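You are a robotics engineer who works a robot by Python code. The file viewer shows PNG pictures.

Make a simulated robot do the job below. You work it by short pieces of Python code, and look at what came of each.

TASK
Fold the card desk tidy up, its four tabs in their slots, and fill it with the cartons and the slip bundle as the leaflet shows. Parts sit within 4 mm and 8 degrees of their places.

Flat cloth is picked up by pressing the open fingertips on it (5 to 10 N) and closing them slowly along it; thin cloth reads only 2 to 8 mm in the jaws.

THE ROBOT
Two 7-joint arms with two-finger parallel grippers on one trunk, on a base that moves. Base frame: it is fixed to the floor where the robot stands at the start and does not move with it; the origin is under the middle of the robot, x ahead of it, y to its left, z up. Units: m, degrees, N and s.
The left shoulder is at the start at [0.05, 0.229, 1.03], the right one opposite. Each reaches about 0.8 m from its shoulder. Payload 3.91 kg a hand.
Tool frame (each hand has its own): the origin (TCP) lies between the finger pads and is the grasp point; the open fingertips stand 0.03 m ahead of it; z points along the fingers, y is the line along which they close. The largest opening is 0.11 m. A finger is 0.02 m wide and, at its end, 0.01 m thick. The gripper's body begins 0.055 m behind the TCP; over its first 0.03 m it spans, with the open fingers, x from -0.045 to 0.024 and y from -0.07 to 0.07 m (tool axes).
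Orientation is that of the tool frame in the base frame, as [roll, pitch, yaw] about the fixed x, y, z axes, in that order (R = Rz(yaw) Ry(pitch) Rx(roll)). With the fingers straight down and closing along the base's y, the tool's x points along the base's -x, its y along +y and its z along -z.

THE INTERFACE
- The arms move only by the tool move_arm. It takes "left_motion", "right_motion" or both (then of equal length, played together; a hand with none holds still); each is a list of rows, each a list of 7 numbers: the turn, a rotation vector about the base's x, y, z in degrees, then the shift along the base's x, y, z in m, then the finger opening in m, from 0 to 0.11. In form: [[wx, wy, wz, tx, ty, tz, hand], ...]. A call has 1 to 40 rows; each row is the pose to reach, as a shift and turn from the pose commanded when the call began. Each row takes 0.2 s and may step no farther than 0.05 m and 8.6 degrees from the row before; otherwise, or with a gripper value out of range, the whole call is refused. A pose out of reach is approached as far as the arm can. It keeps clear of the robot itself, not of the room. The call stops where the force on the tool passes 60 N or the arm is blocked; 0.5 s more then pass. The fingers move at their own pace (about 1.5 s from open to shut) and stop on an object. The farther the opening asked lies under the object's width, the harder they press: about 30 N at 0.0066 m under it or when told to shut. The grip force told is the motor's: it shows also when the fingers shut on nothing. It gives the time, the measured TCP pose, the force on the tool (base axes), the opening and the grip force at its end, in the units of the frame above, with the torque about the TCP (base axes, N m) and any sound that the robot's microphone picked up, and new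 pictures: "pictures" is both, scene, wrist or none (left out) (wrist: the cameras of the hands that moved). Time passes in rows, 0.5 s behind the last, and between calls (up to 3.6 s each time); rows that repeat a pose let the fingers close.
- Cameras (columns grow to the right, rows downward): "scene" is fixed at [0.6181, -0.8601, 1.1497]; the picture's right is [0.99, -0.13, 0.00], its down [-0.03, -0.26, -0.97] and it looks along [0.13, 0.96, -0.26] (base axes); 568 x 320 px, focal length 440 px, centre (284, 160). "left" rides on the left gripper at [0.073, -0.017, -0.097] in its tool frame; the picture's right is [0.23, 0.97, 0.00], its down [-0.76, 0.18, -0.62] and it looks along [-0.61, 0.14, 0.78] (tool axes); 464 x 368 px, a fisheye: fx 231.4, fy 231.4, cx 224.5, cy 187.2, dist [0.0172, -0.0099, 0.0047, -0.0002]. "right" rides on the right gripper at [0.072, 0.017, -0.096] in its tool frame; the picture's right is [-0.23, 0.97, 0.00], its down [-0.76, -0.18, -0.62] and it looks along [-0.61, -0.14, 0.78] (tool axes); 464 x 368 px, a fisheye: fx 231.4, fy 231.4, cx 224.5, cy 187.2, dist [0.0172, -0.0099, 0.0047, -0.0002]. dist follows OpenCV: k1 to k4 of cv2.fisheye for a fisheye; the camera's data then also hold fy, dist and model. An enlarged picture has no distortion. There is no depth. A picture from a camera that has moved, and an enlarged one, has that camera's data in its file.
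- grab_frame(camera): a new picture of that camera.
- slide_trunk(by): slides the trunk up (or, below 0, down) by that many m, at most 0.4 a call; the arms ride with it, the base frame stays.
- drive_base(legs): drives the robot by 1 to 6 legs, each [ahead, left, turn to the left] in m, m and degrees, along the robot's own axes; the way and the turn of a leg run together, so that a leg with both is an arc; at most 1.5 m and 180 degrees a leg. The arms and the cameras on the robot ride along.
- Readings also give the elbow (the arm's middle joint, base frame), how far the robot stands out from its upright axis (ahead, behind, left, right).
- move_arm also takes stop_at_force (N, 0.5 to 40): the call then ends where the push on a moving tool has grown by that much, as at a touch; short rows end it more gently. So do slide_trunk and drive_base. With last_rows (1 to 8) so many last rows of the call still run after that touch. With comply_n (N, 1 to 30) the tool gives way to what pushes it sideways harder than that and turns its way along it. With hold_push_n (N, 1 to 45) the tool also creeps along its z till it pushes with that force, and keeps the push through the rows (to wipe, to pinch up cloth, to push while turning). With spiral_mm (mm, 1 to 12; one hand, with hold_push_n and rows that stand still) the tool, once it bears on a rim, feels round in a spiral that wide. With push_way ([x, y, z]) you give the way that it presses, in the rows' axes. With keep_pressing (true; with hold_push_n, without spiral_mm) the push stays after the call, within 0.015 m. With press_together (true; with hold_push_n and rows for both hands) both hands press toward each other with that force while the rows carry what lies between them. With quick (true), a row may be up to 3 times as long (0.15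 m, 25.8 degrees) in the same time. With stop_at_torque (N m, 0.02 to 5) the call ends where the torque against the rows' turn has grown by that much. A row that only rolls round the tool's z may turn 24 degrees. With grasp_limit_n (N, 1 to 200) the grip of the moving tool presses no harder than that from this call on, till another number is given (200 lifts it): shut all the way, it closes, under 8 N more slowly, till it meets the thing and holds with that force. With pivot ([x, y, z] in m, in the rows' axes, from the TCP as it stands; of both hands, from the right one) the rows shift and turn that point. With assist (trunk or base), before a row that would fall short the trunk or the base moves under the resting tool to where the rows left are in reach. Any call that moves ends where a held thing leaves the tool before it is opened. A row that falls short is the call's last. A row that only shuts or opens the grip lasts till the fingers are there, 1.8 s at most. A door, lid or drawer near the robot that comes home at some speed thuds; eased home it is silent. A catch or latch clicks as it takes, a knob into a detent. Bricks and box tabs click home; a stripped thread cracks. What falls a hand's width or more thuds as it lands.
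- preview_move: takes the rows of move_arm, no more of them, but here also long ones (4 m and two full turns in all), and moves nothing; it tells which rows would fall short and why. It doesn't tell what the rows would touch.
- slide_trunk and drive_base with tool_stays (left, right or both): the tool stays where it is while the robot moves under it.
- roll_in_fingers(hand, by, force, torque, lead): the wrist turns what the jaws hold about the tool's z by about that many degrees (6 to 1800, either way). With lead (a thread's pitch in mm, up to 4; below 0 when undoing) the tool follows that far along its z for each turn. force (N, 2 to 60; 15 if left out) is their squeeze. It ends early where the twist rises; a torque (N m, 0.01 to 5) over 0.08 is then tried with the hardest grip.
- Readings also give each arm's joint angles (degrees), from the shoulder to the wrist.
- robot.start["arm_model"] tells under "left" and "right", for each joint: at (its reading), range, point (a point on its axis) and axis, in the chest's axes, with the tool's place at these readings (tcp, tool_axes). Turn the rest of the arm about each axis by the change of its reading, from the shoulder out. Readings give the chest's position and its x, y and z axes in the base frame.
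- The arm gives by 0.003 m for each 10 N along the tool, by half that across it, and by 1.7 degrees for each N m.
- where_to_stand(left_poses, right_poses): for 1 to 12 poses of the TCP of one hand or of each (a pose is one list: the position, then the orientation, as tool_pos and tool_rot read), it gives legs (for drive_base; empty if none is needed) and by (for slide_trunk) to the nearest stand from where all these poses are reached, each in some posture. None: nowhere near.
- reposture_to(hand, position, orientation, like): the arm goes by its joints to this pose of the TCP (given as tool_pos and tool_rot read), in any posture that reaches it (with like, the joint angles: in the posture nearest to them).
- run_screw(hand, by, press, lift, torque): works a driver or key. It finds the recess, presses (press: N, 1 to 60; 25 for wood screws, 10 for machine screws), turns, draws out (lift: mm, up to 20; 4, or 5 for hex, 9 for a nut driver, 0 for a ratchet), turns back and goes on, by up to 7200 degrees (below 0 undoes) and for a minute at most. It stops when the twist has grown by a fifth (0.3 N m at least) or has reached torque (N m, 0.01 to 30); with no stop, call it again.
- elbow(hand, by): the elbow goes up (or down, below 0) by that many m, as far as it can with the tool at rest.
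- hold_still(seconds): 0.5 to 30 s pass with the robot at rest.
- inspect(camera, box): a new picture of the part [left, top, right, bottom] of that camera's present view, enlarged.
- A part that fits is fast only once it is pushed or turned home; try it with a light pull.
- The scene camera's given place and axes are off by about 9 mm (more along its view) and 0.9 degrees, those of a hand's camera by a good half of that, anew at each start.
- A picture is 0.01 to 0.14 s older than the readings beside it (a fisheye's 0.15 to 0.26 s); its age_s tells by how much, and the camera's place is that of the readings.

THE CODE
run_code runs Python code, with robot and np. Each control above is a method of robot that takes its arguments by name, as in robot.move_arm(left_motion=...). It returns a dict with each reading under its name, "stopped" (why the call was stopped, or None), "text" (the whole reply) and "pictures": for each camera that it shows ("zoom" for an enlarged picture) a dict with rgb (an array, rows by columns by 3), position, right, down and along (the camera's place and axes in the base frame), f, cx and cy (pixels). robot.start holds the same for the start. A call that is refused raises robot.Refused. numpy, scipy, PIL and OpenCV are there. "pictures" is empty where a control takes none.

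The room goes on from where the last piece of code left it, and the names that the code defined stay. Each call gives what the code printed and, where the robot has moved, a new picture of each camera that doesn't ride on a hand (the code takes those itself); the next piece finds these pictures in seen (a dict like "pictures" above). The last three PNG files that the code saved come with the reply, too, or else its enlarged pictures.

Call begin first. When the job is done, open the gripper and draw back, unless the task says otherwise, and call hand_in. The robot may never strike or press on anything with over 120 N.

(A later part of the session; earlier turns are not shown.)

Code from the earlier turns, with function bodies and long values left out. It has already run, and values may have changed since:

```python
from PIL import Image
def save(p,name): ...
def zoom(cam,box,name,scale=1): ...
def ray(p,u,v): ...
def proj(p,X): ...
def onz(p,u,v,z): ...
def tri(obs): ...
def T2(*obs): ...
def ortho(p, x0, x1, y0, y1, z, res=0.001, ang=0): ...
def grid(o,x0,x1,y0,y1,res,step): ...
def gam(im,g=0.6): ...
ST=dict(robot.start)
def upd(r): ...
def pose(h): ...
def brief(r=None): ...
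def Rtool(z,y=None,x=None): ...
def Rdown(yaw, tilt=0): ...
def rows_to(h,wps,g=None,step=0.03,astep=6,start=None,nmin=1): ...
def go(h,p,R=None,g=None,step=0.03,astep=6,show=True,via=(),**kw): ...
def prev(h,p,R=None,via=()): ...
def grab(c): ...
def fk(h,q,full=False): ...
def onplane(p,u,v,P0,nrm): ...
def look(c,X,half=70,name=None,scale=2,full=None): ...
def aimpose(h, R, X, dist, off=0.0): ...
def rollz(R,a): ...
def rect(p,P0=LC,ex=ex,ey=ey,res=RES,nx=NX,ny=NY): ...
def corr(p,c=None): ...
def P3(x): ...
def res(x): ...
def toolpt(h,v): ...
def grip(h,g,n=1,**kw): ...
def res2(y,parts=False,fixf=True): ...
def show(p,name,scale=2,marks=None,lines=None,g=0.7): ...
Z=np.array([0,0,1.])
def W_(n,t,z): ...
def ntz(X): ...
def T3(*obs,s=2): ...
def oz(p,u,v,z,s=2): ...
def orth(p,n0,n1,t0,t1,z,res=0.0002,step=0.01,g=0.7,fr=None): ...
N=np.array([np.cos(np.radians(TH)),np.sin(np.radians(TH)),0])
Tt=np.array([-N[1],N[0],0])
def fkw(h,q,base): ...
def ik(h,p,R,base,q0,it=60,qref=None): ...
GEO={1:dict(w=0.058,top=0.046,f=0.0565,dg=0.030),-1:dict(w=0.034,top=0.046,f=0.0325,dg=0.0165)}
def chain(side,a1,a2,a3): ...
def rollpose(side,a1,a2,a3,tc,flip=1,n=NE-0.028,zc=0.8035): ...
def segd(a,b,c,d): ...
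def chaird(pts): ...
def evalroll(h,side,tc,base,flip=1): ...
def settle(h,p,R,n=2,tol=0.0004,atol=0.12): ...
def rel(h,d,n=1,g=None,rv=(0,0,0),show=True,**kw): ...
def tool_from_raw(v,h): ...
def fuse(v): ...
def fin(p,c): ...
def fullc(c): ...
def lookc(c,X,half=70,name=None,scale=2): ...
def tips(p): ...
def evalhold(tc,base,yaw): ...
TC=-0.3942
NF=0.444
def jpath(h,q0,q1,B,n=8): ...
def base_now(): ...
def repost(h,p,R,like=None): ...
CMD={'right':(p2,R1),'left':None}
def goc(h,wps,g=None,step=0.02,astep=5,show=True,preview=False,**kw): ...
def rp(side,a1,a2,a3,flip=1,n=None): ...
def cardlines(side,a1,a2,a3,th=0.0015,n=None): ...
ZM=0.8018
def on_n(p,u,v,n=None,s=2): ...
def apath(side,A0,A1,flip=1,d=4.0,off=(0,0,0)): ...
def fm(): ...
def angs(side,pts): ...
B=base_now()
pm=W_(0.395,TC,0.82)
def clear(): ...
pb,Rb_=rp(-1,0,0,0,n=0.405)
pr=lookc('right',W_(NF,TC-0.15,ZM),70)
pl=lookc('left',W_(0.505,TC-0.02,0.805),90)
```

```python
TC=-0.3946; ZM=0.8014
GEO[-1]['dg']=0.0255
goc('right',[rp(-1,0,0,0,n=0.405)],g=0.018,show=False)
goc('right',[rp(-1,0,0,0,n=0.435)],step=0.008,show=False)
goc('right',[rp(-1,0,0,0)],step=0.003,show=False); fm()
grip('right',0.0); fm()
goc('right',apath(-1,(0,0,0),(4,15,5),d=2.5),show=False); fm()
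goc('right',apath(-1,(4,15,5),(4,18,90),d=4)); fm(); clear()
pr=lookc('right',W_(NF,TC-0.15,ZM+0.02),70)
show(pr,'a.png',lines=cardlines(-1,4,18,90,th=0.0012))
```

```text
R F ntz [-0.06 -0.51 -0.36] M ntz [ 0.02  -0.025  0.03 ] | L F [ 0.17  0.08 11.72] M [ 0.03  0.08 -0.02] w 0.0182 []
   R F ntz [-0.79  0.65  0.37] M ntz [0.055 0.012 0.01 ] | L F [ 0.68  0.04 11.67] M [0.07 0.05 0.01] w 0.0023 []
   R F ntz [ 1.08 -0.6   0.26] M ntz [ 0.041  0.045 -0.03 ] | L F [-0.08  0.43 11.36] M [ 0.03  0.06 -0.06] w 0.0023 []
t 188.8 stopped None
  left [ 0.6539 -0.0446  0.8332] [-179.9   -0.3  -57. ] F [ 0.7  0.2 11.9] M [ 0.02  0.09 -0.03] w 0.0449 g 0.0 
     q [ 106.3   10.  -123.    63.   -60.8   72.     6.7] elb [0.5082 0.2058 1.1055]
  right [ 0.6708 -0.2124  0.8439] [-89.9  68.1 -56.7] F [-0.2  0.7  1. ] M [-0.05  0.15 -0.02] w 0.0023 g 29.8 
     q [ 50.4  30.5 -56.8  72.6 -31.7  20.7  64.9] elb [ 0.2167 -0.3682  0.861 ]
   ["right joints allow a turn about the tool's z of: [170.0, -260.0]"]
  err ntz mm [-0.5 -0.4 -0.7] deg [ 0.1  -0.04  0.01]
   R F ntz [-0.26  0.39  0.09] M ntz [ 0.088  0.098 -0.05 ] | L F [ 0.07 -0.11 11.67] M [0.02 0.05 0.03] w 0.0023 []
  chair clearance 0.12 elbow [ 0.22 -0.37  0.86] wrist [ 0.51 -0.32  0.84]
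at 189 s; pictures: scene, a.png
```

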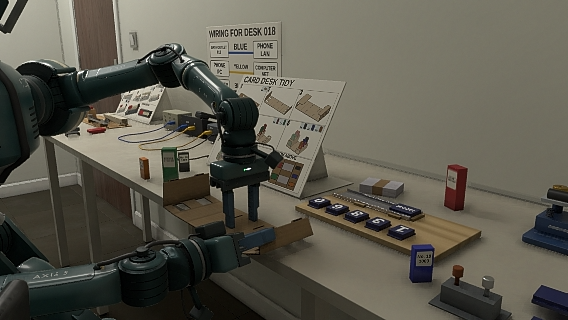

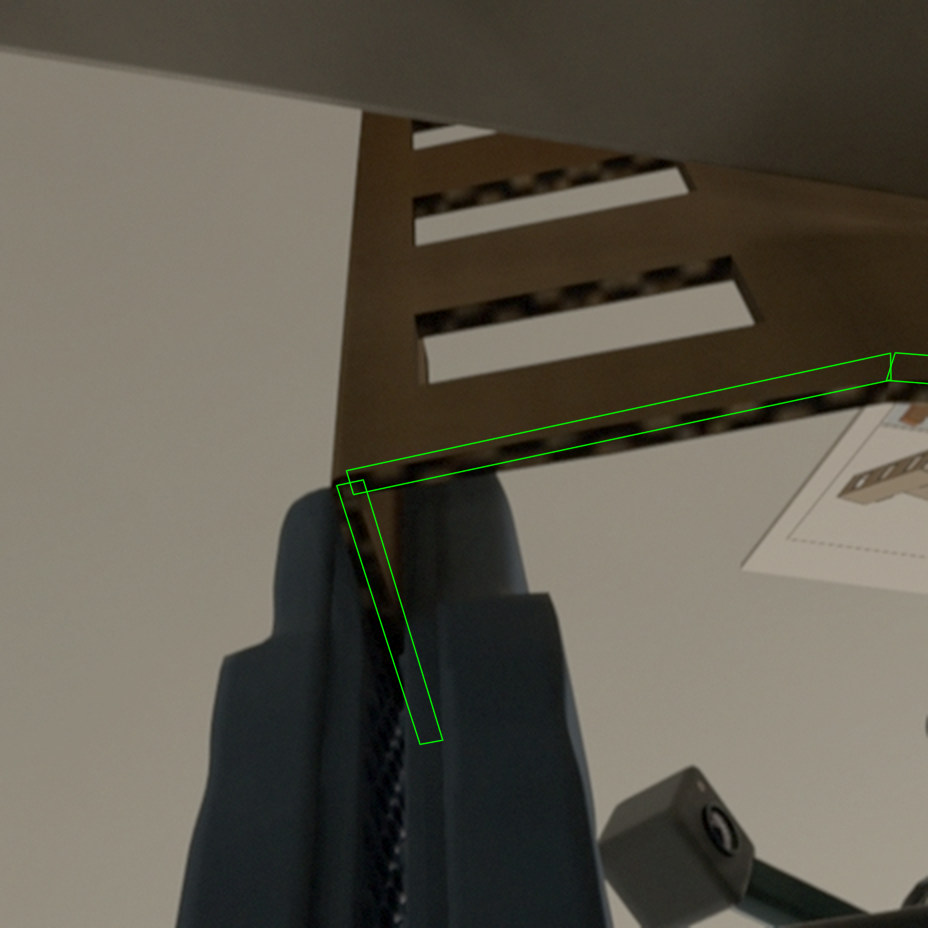

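```python
goc('right',apath(-1,(4,18,90),(3,17,115),d=4),show=False); fm()
goc('right',apath(-1,(3,17,115),(3,17,128),d=3),show=False); fm()
pr=lookc('right',W_(NF,TC-0.15,ZM+0.02),70)
show(pr,'a.png',lines=cardlines(-1,3,17,128,th=0.0012))
goc('right',apath(-1,(3,17,128),(3,14,92),d=4)+apath(-1,(3,14,92),(0,6,90),d=3),show=False); fm()
grip('right',0.03); fm()
pr=lookc('right',W_(NF,TC-0.15,ZM+0.02),70)
show(pr,'b.png',lines=cardlines(-1,0,6,90,th=0.0012))
```

```text
R F ntz [-0.46  0.76  0.54] M ntz [0.108 0.001 0.01 ] | L F [ 0.52 -0.43 11.79] M [0.02 0.08 0.05] w 0.0023 []
   R F ntz [-1.28  0.31  0.91] M ntz [0.094 0.07  0.   ] | L F [ 0.47  0.05 12.  ] M [0.02 0.11 0.06] w 0.0023 []
   R F ntz [-1.25 -0.2  -0.19] M ntz [0.019 0.011 0.04 ] | L F [ 0.62  0.18 12.18] M [0.05 0.1  0.08] w 0.0023 []
   R F ntz [-0.05  0.16  0.15] M ntz [0.005 0.008 0.   ] | L F [ 0.26 -0.16 12.1 ] M [0.04 0.07 0.08] w 0.0302 []
at 199 s; pictures: scene, a.png, b.png
```

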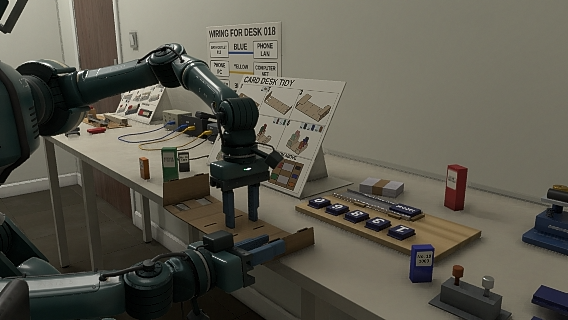

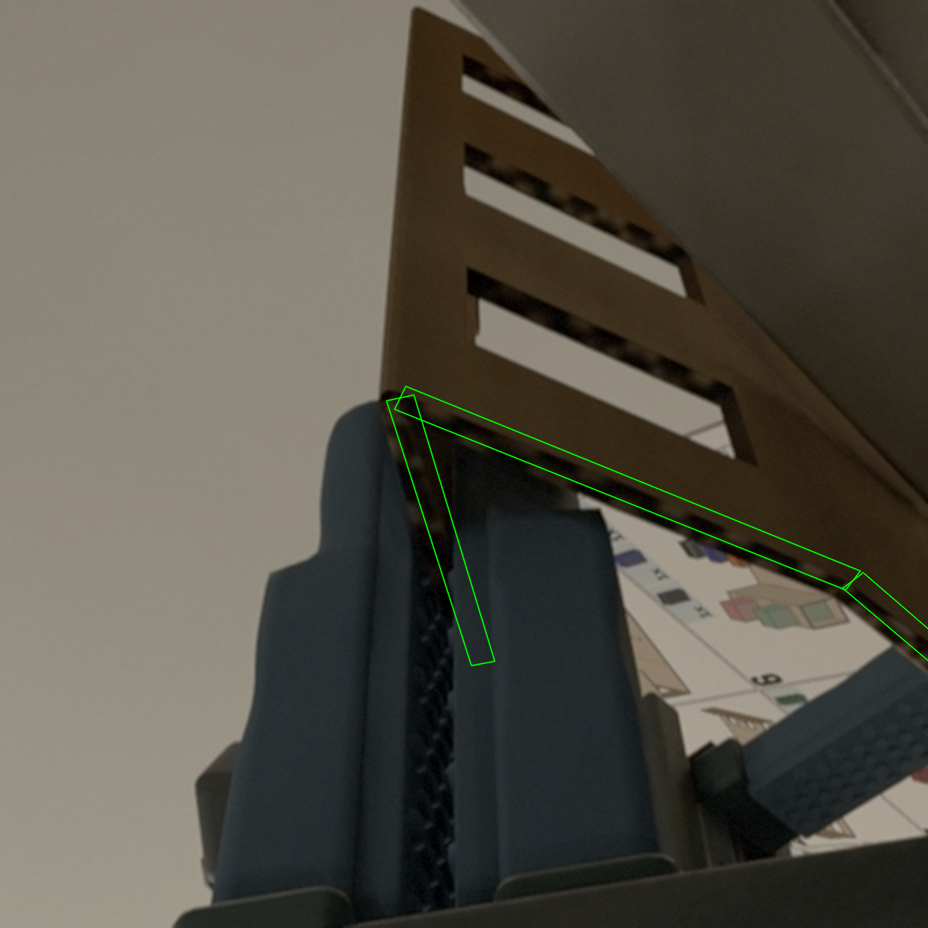

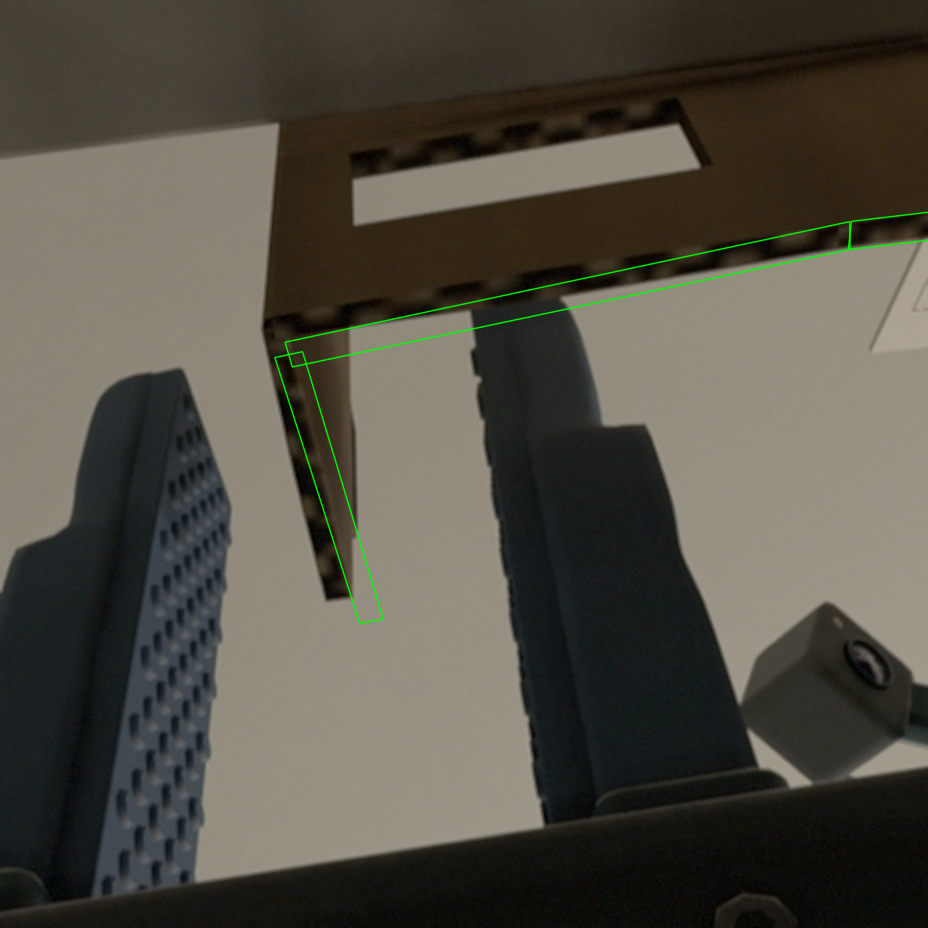

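```python
P=[on_n(pr,850,240),on_n(pr,277,327),on_n(pr,339,599,NF+0.003)]; print(P,angs(-1,P))
goc('right',[rp(-1,0,4,89)],show=False)
grip('right',0.0); fm()
goc('right',apath(-1,(0,4,89),(5,30,89),d=3)+apath(-1,(5,30,89),(4,90,85),d=4),show=False); fm(); clear()
goc('right',apath(-1,(4,90,85),(4,126,68),d=3)); fm()
pr=lookc('right',W_(NF,TC-0.10,ZM+0.02),70)
show(pr,'a.png',lines=cardlines(-1,4,126,68,th=0.0012))
```

```text
[array([ 0.444 , -0.1169,  0.8018]), array([ 0.444 , -0.1633,  0.8036]), array([ 0.447 , -0.1622,  0.8353])] (array([ 0.7,  1.4, 89.9]), array([0.0339, 0.0464, 0.0318]))
   R F ntz [-0.34  0.88  0.01] M ntz [0.077 0.045 0.02 ] | L F [ 0.38  0.46 11.78] M [0.04 0.07 0.07] w 0.0026 []
   R F ntz [-0.86 -1.8   2.36] M ntz [-0.097 -0.02  -0.23 ] | L F [ 0.45  0.35 11.83] M [ 0.09  0.04 -0.06] w 0.0026 []
  chair clearance 0.13 elbow [ 0.19 -0.36  0.84] wrist [ 0.48 -0.27  0.85]
t 210.0 stopped None
  left [ 0.6537 -0.0444  0.8332] [-179.9   -0.1  -57. ] F [-0.2  0.9 11.4] M [-0.01  0.12 -0.01] w 0.0449 g 0.1 
     q [ 106.3   10.  -123.    63.   -60.8   72.1    6.6] elb [0.5082 0.2058 1.1055]
  right [ 0.6245 -0.1404  0.831 ] [-89.9 -18.1 -56.8] F [-0.8 -1.7  3.6] M [-0.07 -0.04 -0.06] w 0.0026 g 30.4 
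     q [ 38.7  29.4 -51.8  89.8 -68.4  11.    7.7] elb [ 0.1823 -0.3497  0.8181]
   ["right joints allow a turn about the tool's z of: [290.0, -180.0]"]
  err ntz mm [ 0.2 -1.7 -0.1] deg [-0.1  -0.1   0.03]
   R F ntz [-1.2  -0.54  2.86] M ntz [-0.061  0.016  0.03 ] | L F [-0.13  0.4  11.99] M [0.07 0.03 0.  ] w 0.0026 []
at 211 s; pictures: scene, a.png
```

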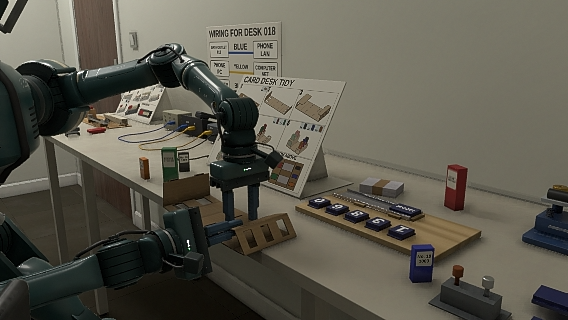

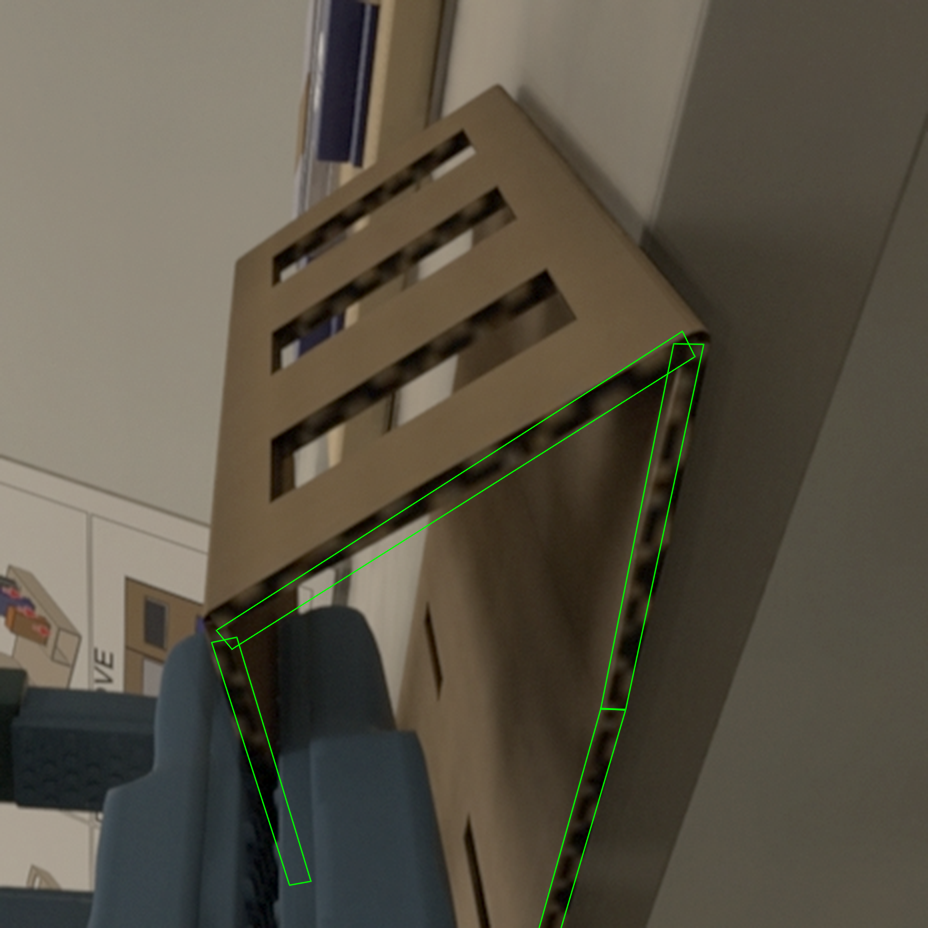

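```python
goc('right',apath(-1,(4,126,68),(3,84,88),d=3),show=False); fm()
grip('right',0.024); fm()
pr=lookc('right',W_(NF,TC-0.10,ZM+0.02),70)
show(pr,'a.png',lines=cardlines(-1,3,84,88,th=0.0012))
```

```text
R F ntz [ 0.75  0.02 -0.9 ] M ntz [0.038 0.095 0.02 ] | L F [-0.08  1.16 12.26] M [0.1  0.09 0.03] w 0.0026 []
   R F ntz [-0.06 -0.09  0.43] M ntz [-0.003 -0.022  0.01 ] | L F [ 0.33  1.18 11.6 ] M [0.06 0.06 0.  ] w 0.0243 []
at 216 s; pictures: scene, a.png
```

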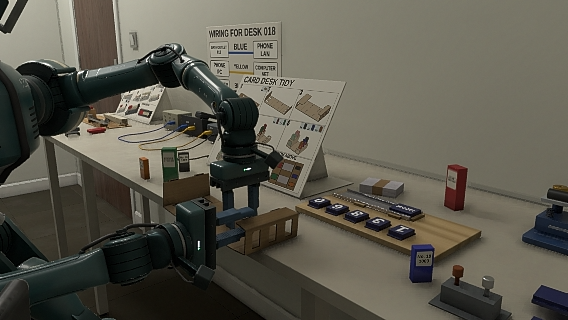

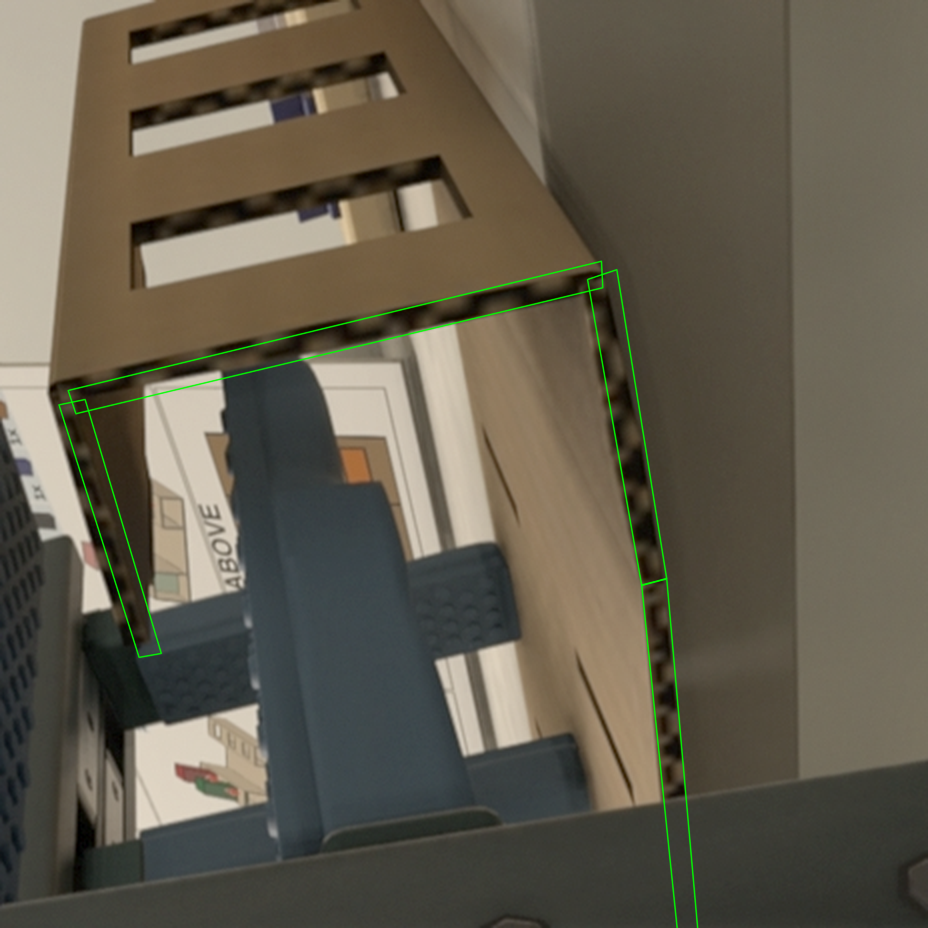

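```python
goc('right',[rp(-1,3,84,88,n=0.398)],step=0.012,show=False); clear()
pa,Ra=rp(1,0,5,88,n=0.398)
print(goc('right',[(pa,Ra),rp(1,0,5,88)]+apath(1,(0,5,88),(3,126,68),d=8),preview=True,step=0.04,astep=8))
goc('right',[(pa,Ra)],g=0.026); clear()
pr=lookc('right',W_(NF,TC+0.17,ZM+0.02),70)
show(pr,'a.png',lines=cardlines(1,0,5,88,th=0.0012),marks=tips(pr))
```

```text
chair clearance 0.13 elbow [ 0.15 -0.38  0.84] wrist [ 0.44 -0.3   0.85]
every row is in reach
t 221.5 stopped None
  left [ 0.6538 -0.0444  0.8332] [-179.9   -0.2  -57. ] F [-0.3  0.1 11.7] M [-0.01  0.11 -0.01] w 0.0449 g 0.1 
     q [ 106.3   10.  -123.    63.   -60.8   72.1    6.7] elb [0.5082 0.2058 1.1055]
  right [0.4499 0.0435 0.8356] [ 85.2  86.8 118.2] F [0.1 0.  1.2] M [-0.01  0.02 -0.01] w 0.0265 g 0.1 
     q [ 25.5  26.4 -72.4 125.2 -31.  -31.6  63.8] elb [ 0.139  -0.3129  0.7724]
   ["right joints allow a turn about the tool's z of: [120.0, -310.0]"]
  err ntz mm [ 2.3 -0.6  0.2] deg [ 0.19 -0.27 -0.21]
  chair clearance 0.084 elbow [ 0.14 -0.31  0.77] wrist [ 0.29 -0.06  0.83]
at 221 s; pictures: scene, a.png
```

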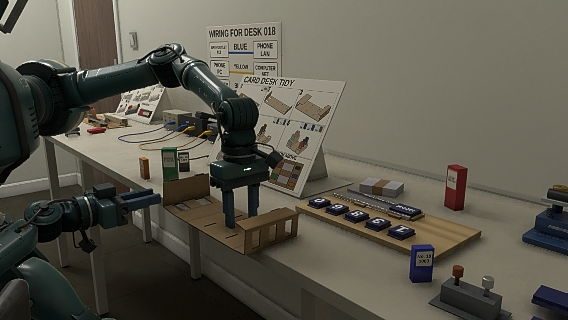

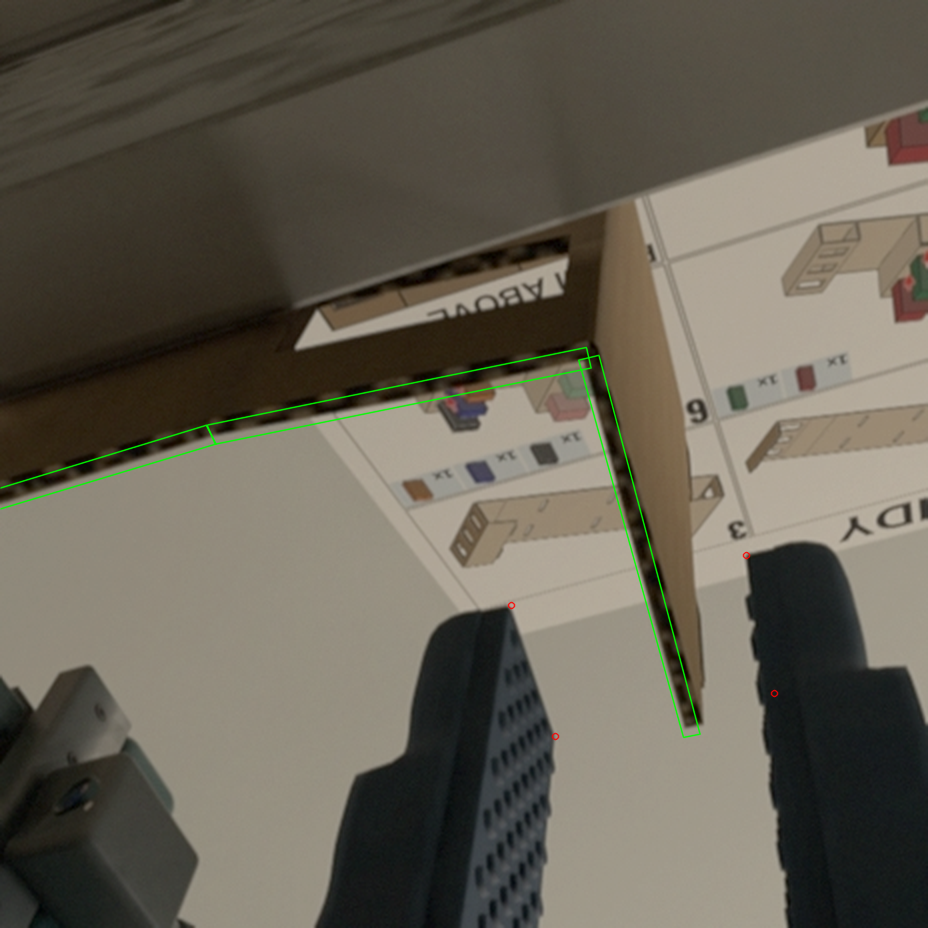

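```python
goc('right',[rp(1,0,4,88.5,n=0.435)],step=0.008,show=False)
goc('right',[rp(1,0,4,88.5)],step=0.003,show=False)
grip('right',0.0); fm()
goc('right',apath(1,(0,4,88.5),(3,30,89),d=3)+apath(1,(3,30,89),(3,90,85),d=4),show=False); fm(); clear()
goc('right',apath(1,(3,90,85),(3,127,68),d=3)); fm()
pr=lookc('right',W_(NF,TC+0.11,ZM+0.02),70)
show(pr,'a.png',lines=cardlines(1,3,127,68,th=0.0012))
```

```text
R F ntz [-0.08  0.59 -0.14] M ntz [ 0.064 -0.03   0.05 ] | L F [ 0.38  0.61 11.6 ] M [0.06 0.07 0.  ] w 0.0023 []
   R F ntz [0.87 1.74 0.83] M ntz [ 0.    -0.036  0.23 ] | L F [-0.12 -1.22 11.64] M [0.03 0.06 0.14] w 0.0023 []
  chair clearance 0.106 elbow [ 0.15 -0.27  0.75] wrist [ 0.37 -0.1   0.85]
t 234.6 stopped None
  left [ 0.6541 -0.0451  0.8332] [-179.9   -0.4  -56.9] F [ 1.  -1.  12.2] M [-0.03  0.06  0.05] w 0.0449 g 0.0 
     q [ 106.2    9.9 -123.1   62.9  -60.9   71.8    6.8] elb [0.5088 0.2091 1.1026]
  right [ 0.5437 -0.0167  0.8312] [ 89.9 -17.7 123.2] F [-0.7  2.7  0.6] M [0.02 0.01 0.31] w 0.0023 g 29.9 
     q [ 20.9  19.2 -48.6 109.7  24.9 -17.7 112.3] elb [ 0.1404 -0.2772  0.7575]
   ["right joints allow a turn about the tool's z of: [90.0, -360.0]"]
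  err ntz mm [0.3 0.1 0.8] deg [-0.3  -0.1  -0.03]
   R F ntz [1.2  1.98 1.7 ] M ntz [0.036 0.    0.31 ] | L F [ 0.24 -1.24 11.71] M [0.03 0.08 0.08] w 0.0023 []
at 235 s; pictures: scene, a.png
```

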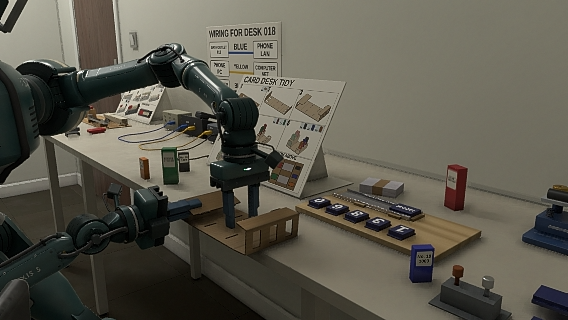

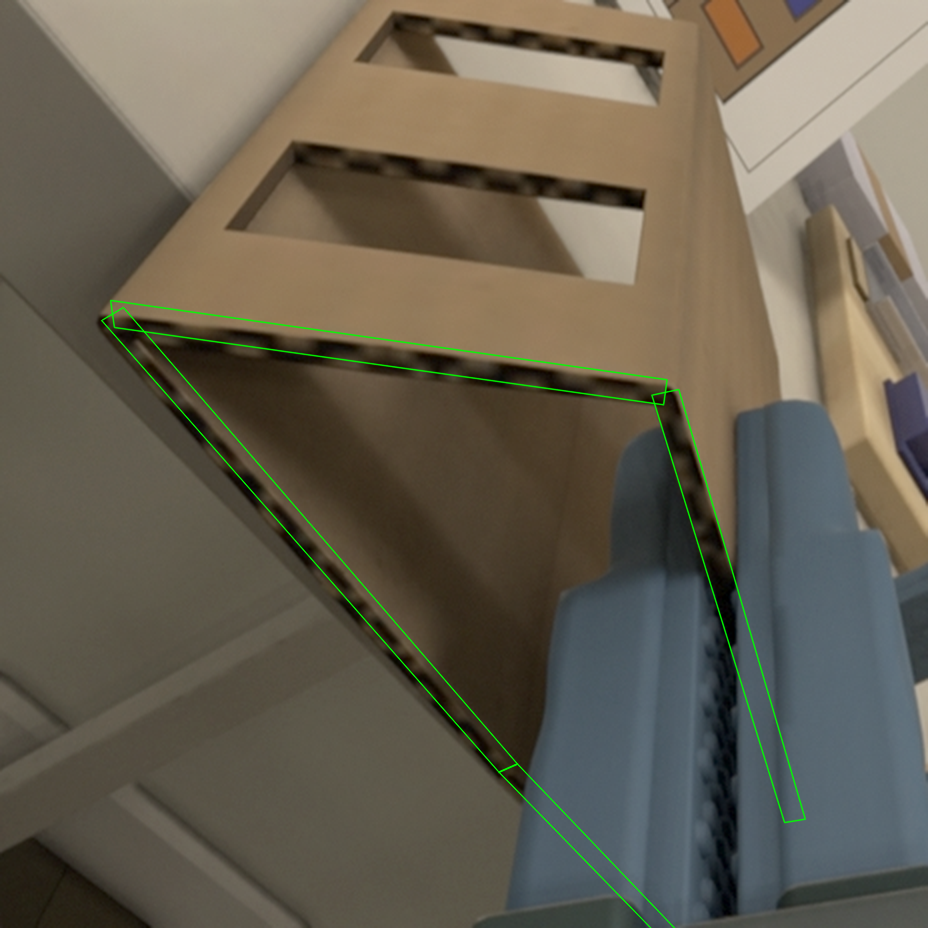

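```python
goc('right',apath(1,(3,127,68),(2,87,88),d=3),show=False); fm()
grip('right',0.02); fm()
pr=lookc('right',W_(NF,TC+0.11,ZM+0.02),70)
show(pr,'a.png',lines=cardlines(1,2,87,88,th=0.0012))
print(goc('right',apath(1,(2,87,88),(90,90,90),d=5),preview=True,astep=8))
ps=lookc('scene',W_(0.5,TC,ZM+0.02),(80,45),'b.png')
```

```text
R F ntz [ 0.99  0.57 -0.46] M ntz [ 0.033  0.05  -0.01 ] | L F [ 0.34 -1.08 11.7 ] M [-0.01  0.04  0.04] w 0.0023 []
   R F ntz [-0.07  0.15 -0.03] M ntz [0.03  0.028 0.   ] | L F [-0.09 -1.14 11.86] M [0.04 0.06 0.06] w 0.0201 []
every row is in reach
at 240 s; pictures: scene, a.png, b.png
```

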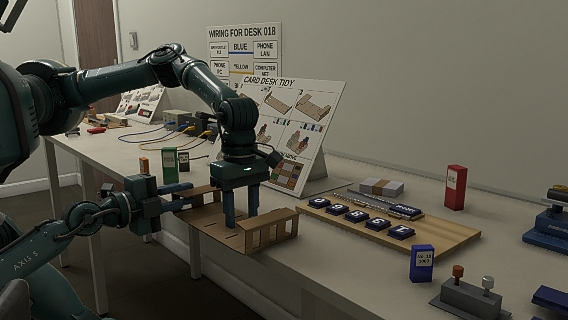

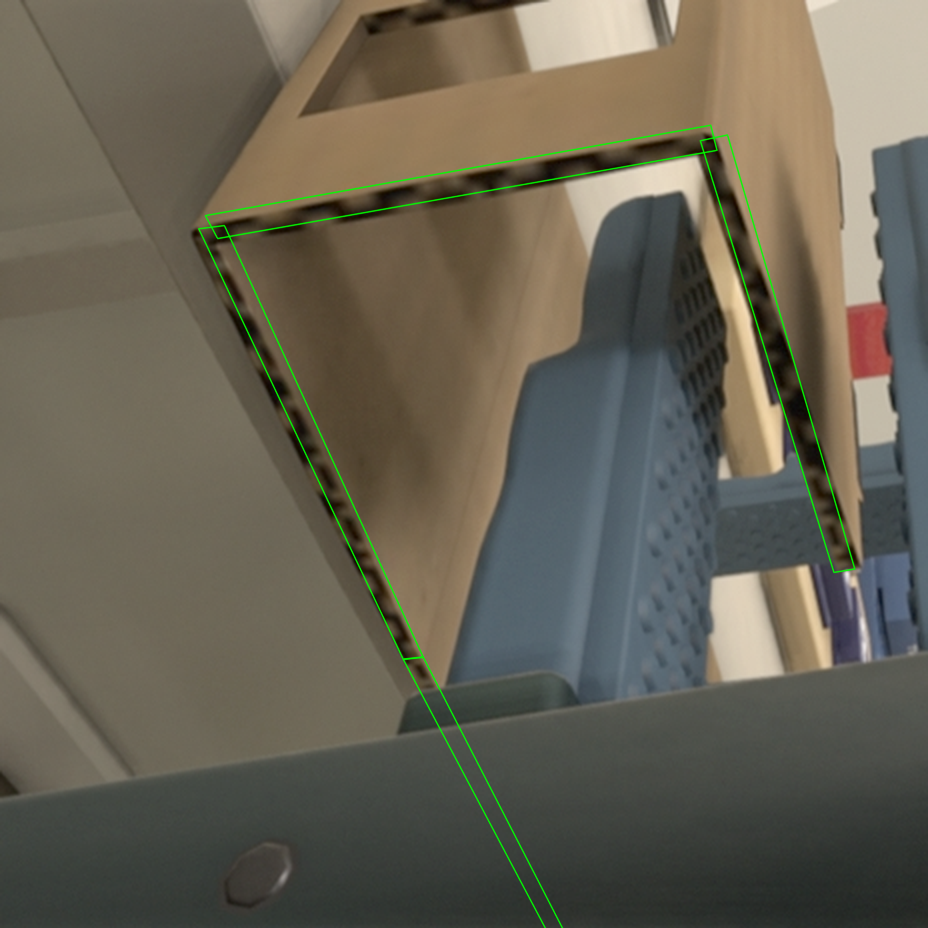

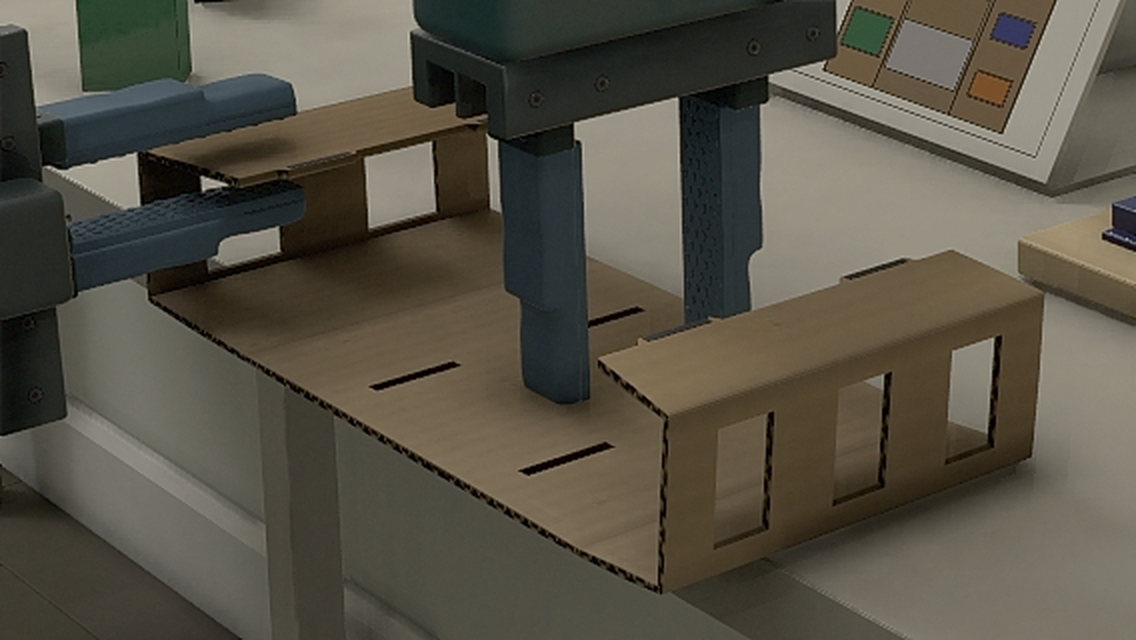

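```python
grip('right',0.0); fm()
goc('right',apath(1,(2,87,88),(45,90,90),d=3.5),show=False); fm(); clear()
goc('right',apath(1,(45,90,90),(79,90,90),d=3)); fm(); clear()
pr=lookc('right',W_(NF,TC+0.055,ZM+0.025),50)
show(pr,'a.png',lines=cardlines(1,79,90,90,th=0.0012))
pl=lookc('left',W_(0.535,TC+0.037,ZM+0.004),35,'b.png')
ps=lookc('scene',W_(0.49,TC+0.037,ZM+0.01),(45,25),'c.png')
```

```text
R F ntz [-0.08 -0.25  0.18] M ntz [-0.019 -0.047  0.04 ] | L F [ 0.29 -1.12 11.41] M [0.01 0.08 0.01] w 0.0021 []
   R F ntz [ 0.41  1.36 -0.61] M ntz [-0.045  0.041  0.2  ] | L F [ 0.04 -0.54 11.72] M [0.02 0.07 0.05] w 0.0021 []
  chair clearance 0.118 elbow [ 0.14 -0.26  0.75] wrist [ 0.39 -0.13  0.85]
t 248.4 stopped None
  left [ 0.654  -0.045   0.8332] [-179.9   -0.4  -57.1] F [ 0.4 -1.5 12.4] M [-0.02  0.07 -0.03] w 0.0449 g 0.0 
     q [ 106.1    9.9 -123.1   63.   -60.9   71.8    6.7] elb [0.5111 0.2083 1.1052]
  right [ 0.5649 -0.049   0.8384] [ 90.6 -78.9 122.5] F [-0.9  1.1 -0.8] M [ 0.04 -0.13  0.24] w 0.0021 g 29.8 
     q [ 16.   11.7 -33.7 106.6  53.1 -26.6 138.5] elb [ 0.1349 -0.2362  0.7392]
   ["right joints allow a turn about the tool's z of: [50.0, -360.0]"]
  err ntz mm [0.4 1.1 0.7] deg [-0.1   0.12 -0.11]
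   R F ntz [ 0.9   1.   -0.26] M ntz [-0.013 -0.075  0.2  ] | L F [-0.   -1.12 11.96] M [ 0.03  0.08 -0.02] w 0.0021 []
  chair clearance 0.135 elbow [ 0.14 -0.24  0.74] wrist [ 0.41 -0.15  0.84]
at 249 s; pictures: scene, a.png, b.png, c.png
```

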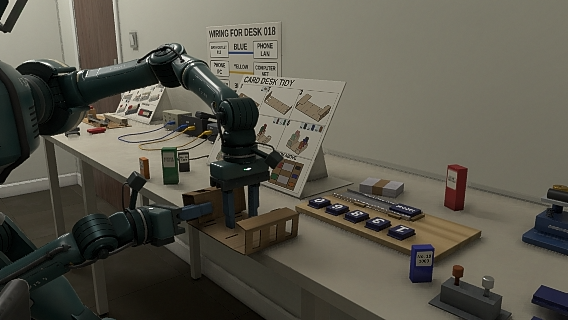

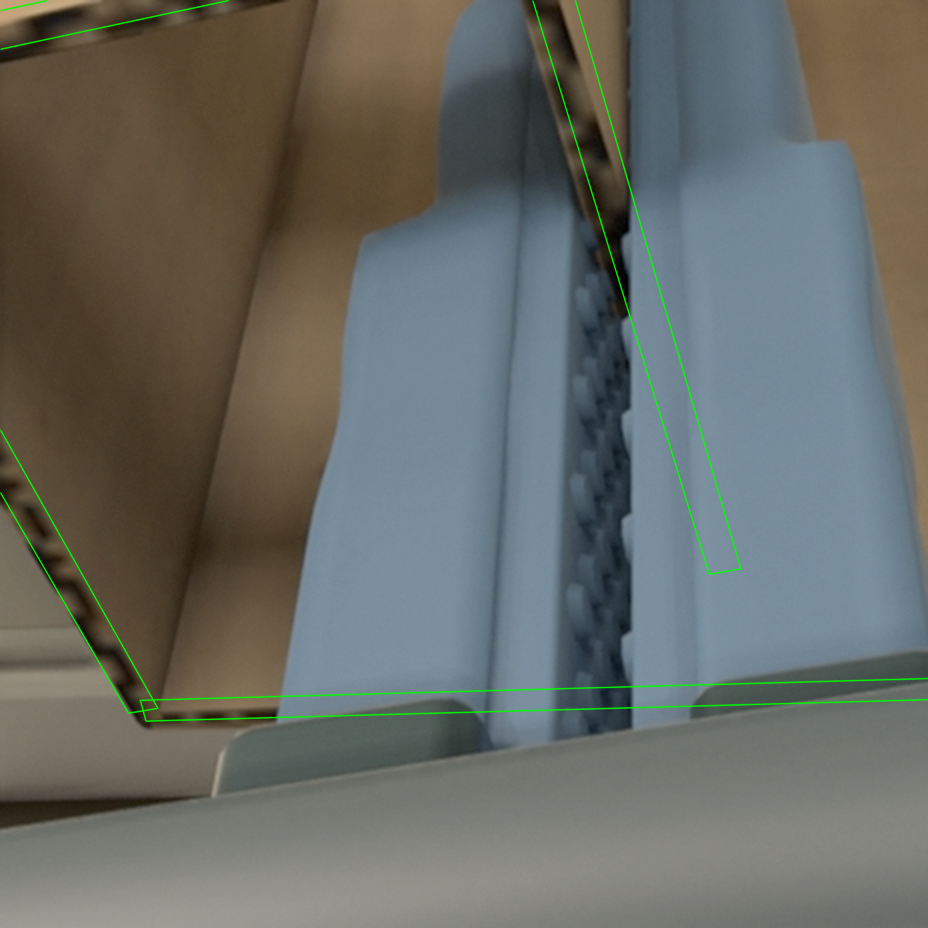

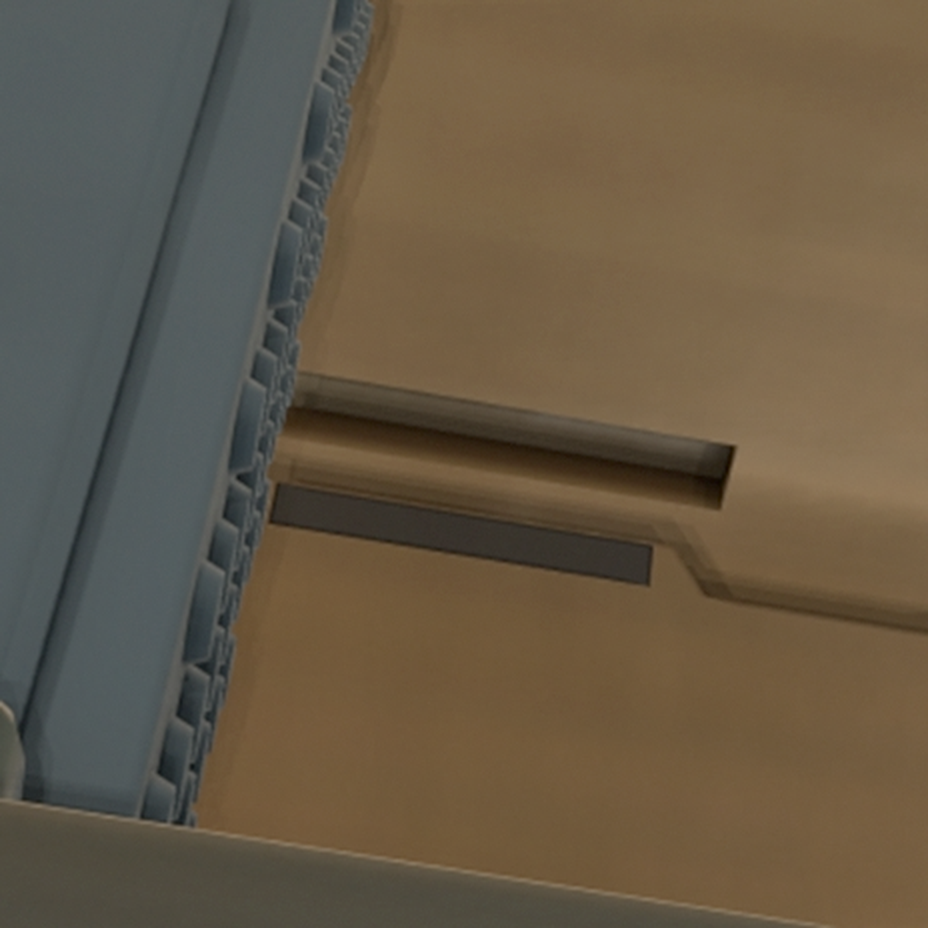

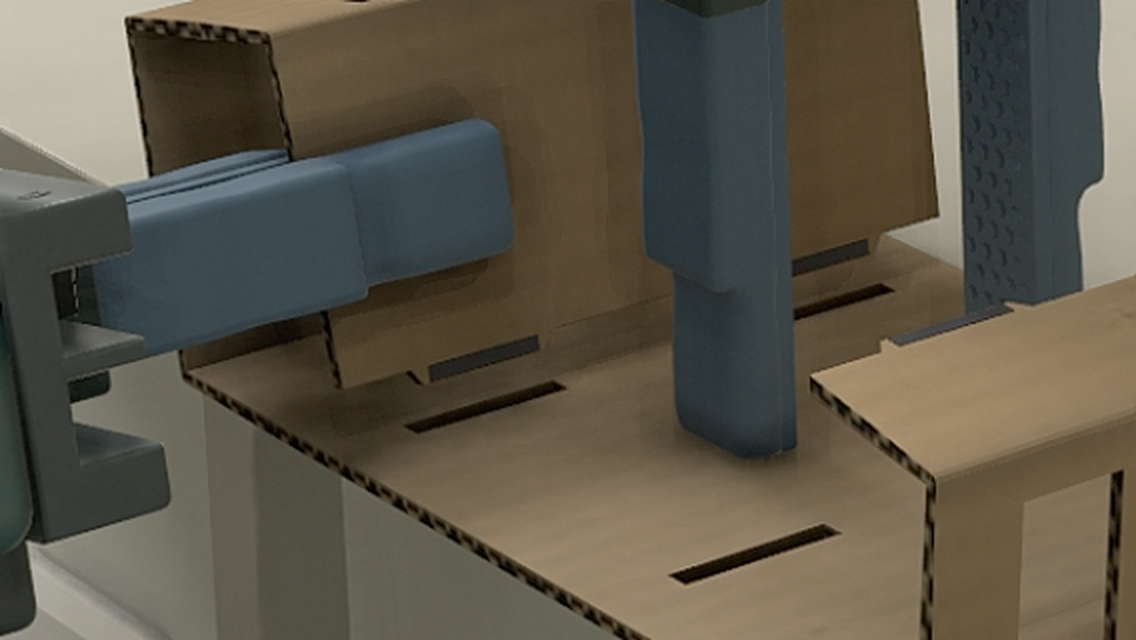

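```python
ZTOP=0.8027
def ray2(p,u,v,s=2):
    o,d=ray(p,(u+.5)/s-.5,(v+.5)/s-.5); return ntz(o)[1:],ntz(d)[1:]
def rel2(obs):
    # obs: (pic, tab px, ref px); the ref edge lies on the base's top; result is the tab edge minus the ref edge in (t,z)
    A=[];b=[]
    for p,tab,ref in obs:
        o,d=ray2(p,*ref); r0=o+d*(ZTOP-o[1])/d[1]
        o,d=ray2(p,*tab); m=np.array([-d[1],d[0]]);m/=np.linalg.norm(m); A.append(m); b.append(m@(o-r0))
    return np.linalg.lstsq(np.array(A),np.array(b),rcond=None)[0]*1000
print('slot width',oz(pl,737,446,ZTOP)-oz(pl,722,510,ZTOP),oz(pl,737,446,ZTOP),oz(ps,417,434,ZTOP),oz(ps,402,425,ZTOP),oz(ps,568,388,ZTOP))
print('tip edge',rel2([(pl,(653,546),(737,446)),(ps,(869,254),(897,290))]),rel2([(pl,(653,546),(737,446)),(ps,(430,382),(417,434))]))
print('root edge',rel2([(pl,(650,586),(737,446)),(ps,(867,239),(897,290))]),rel2([(pl,(650,586),(737,446)),(ps,(428,366),(417,434))]))
print('shoulder',rel2([(pl,(705,596),(737,446)),(ps,(342,388),(417,434))]))
```

```text
slot width [ 0.0001 -0.0047  0.    ] [ 0.5217 -0.3602  0.8027] [ 0.4587 -0.3597  0.8027] [ 0.4588 -0.3551  0.8027] [ 0.4866 -0.3594  0.8027]
tip edge [2.4566 6.6191] [2.202  6.9134]
root edge [3.1865 9.0126] [2.9124 9.3212]
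shoulder [ 2.2957 10.075 ]
at 249 s; pictures: none, as the robot has not moved
```

```python
OFF=(0,-0.0008,0)
goc('right',apath(1,(79,90,90),(84.5,90,90),d=1.5,off=OFF),show=False); fm()
pl=lookc('left',W_(0.535,TC+0.037,ZM+0.004),35,'b.png')
ps=lookc('scene',W_(0.49,TC+0.037,ZM+0.01),(45,25),'c.png')
```

```text
R F ntz [1.06 0.89 0.01] M ntz [-0.045  0.113  0.2  ] | L F [-0.11 -0.69 12.11] M [-0.01  0.1   0.02] w 0.0021 []
at 251 s; pictures: scene, b.png, c.png
```

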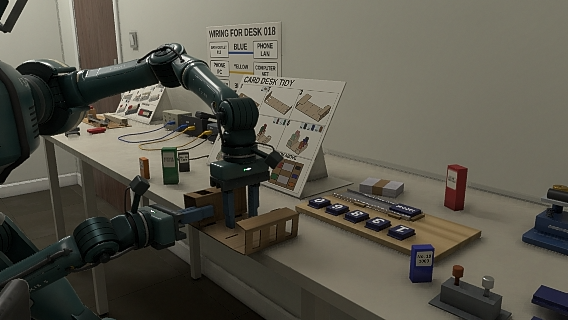

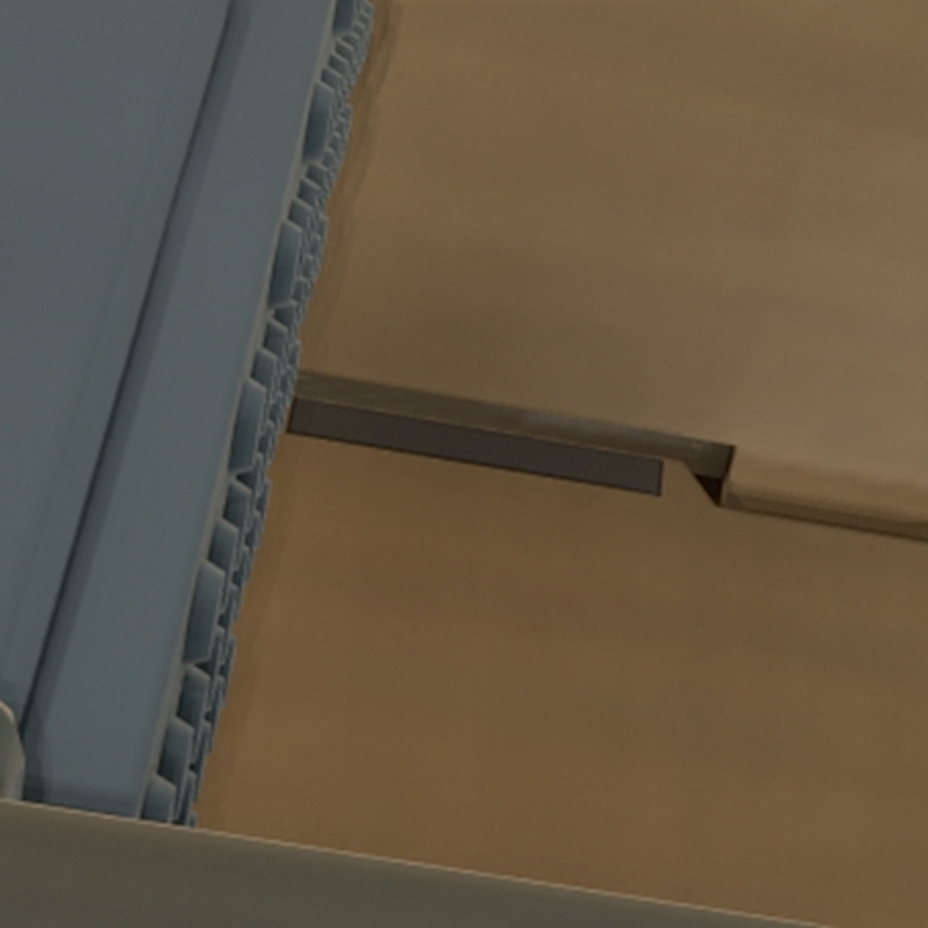

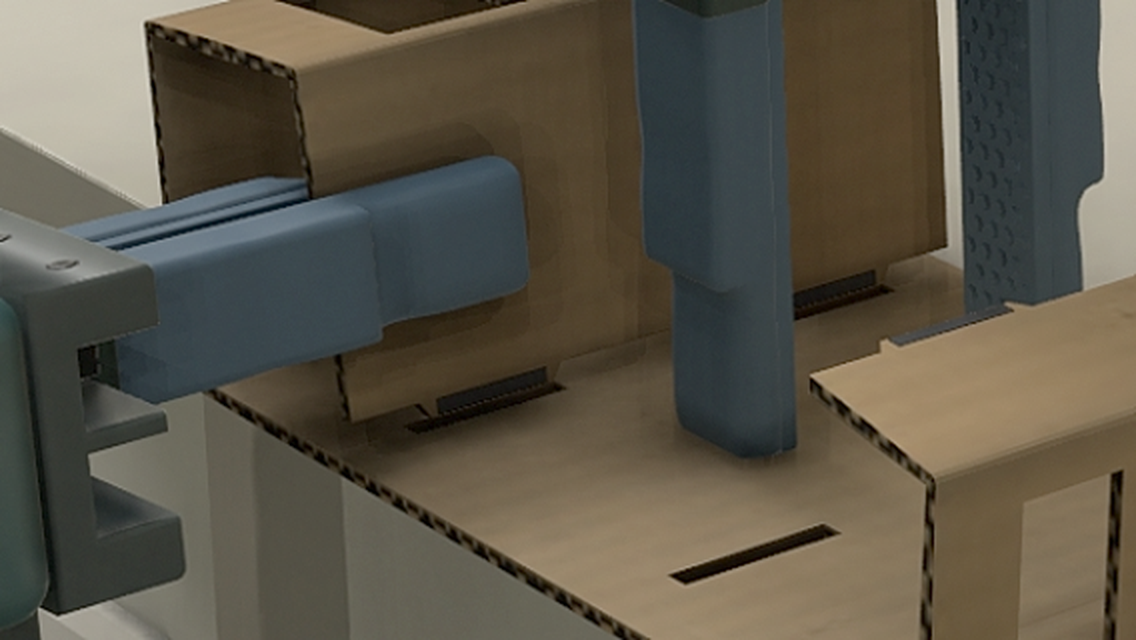

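```python
print('tip edge',rel2([(pl,(663,461),(737,446)),(ps,(877,283),(897,290))]),rel2([(pl,(663,461),(737,446)),(ps,(438,415),(417,434))]))
print('root edge',rel2([(pl,(660,497),(737,446)),(ps,(875,269),(897,290))]),rel2([(pl,(660,497),(737,446)),(ps,(437,399),(417,434))]))
```

```text
tip edge [0.1497 2.2038] [0.3706 1.933 ]
root edge [0.8169 4.4489] [0.862 4.395]
at 251 s; pictures: none, as the robot has not moved
```

```python
OFF=(0,-0.0002,0)
goc('right',apath(1,(84.5,90,90),(85.5,90,90),d=1,off=OFF)+apath(1,(85.5,90,90),(88.5,90,90),d=0.6,off=OFF)); fm()
pl=lookc('left',W_(0.535,TC+0.037,ZM+0.004),35,'b.png')
ps=lookc('scene',W_(0.49,TC+0.037,ZM+0.01),(45,25),'c.png')
```

```text
t 252.2 stopped None
  left [ 0.654  -0.045   0.8332] [-179.9   -0.4  -57.1] F [ 0.7 -1.3 11.1] M [-0.01  0.08 -0.02] w 0.0449 g 0.1 
     q [ 106.2    9.9 -123.1   63.   -60.9   71.8    6.6] elb [0.5106 0.2095 1.1067]
  right [ 0.5691 -0.0558  0.8312] [ 94.7 -88.2 118.6] F [-1.6  1.4 -0.3] M [-0.01 -0.05  0.08] w 0.0021 g 29.3 
     q [ 15.8  11.7 -33.  104.9  57.2 -26.3 143.5] elb [ 0.137  -0.2384  0.7403]
   ["right joints allow a turn about the tool's z of: [40.0, -360.0]", 'heard: click, click']
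  err ntz mm [ 0.1 -1.3  0.6] deg [-0.29  0.15  0.1 ]
   R F ntz [ 0.51  2.31 -0.45] M ntz [-0.058  0.002  0.06 ] | L F [-0.14 -1.29 11.56] M [0.   0.08 0.02] w 0.0021 []
at 253 s; pictures: scene, b.png, c.png
```

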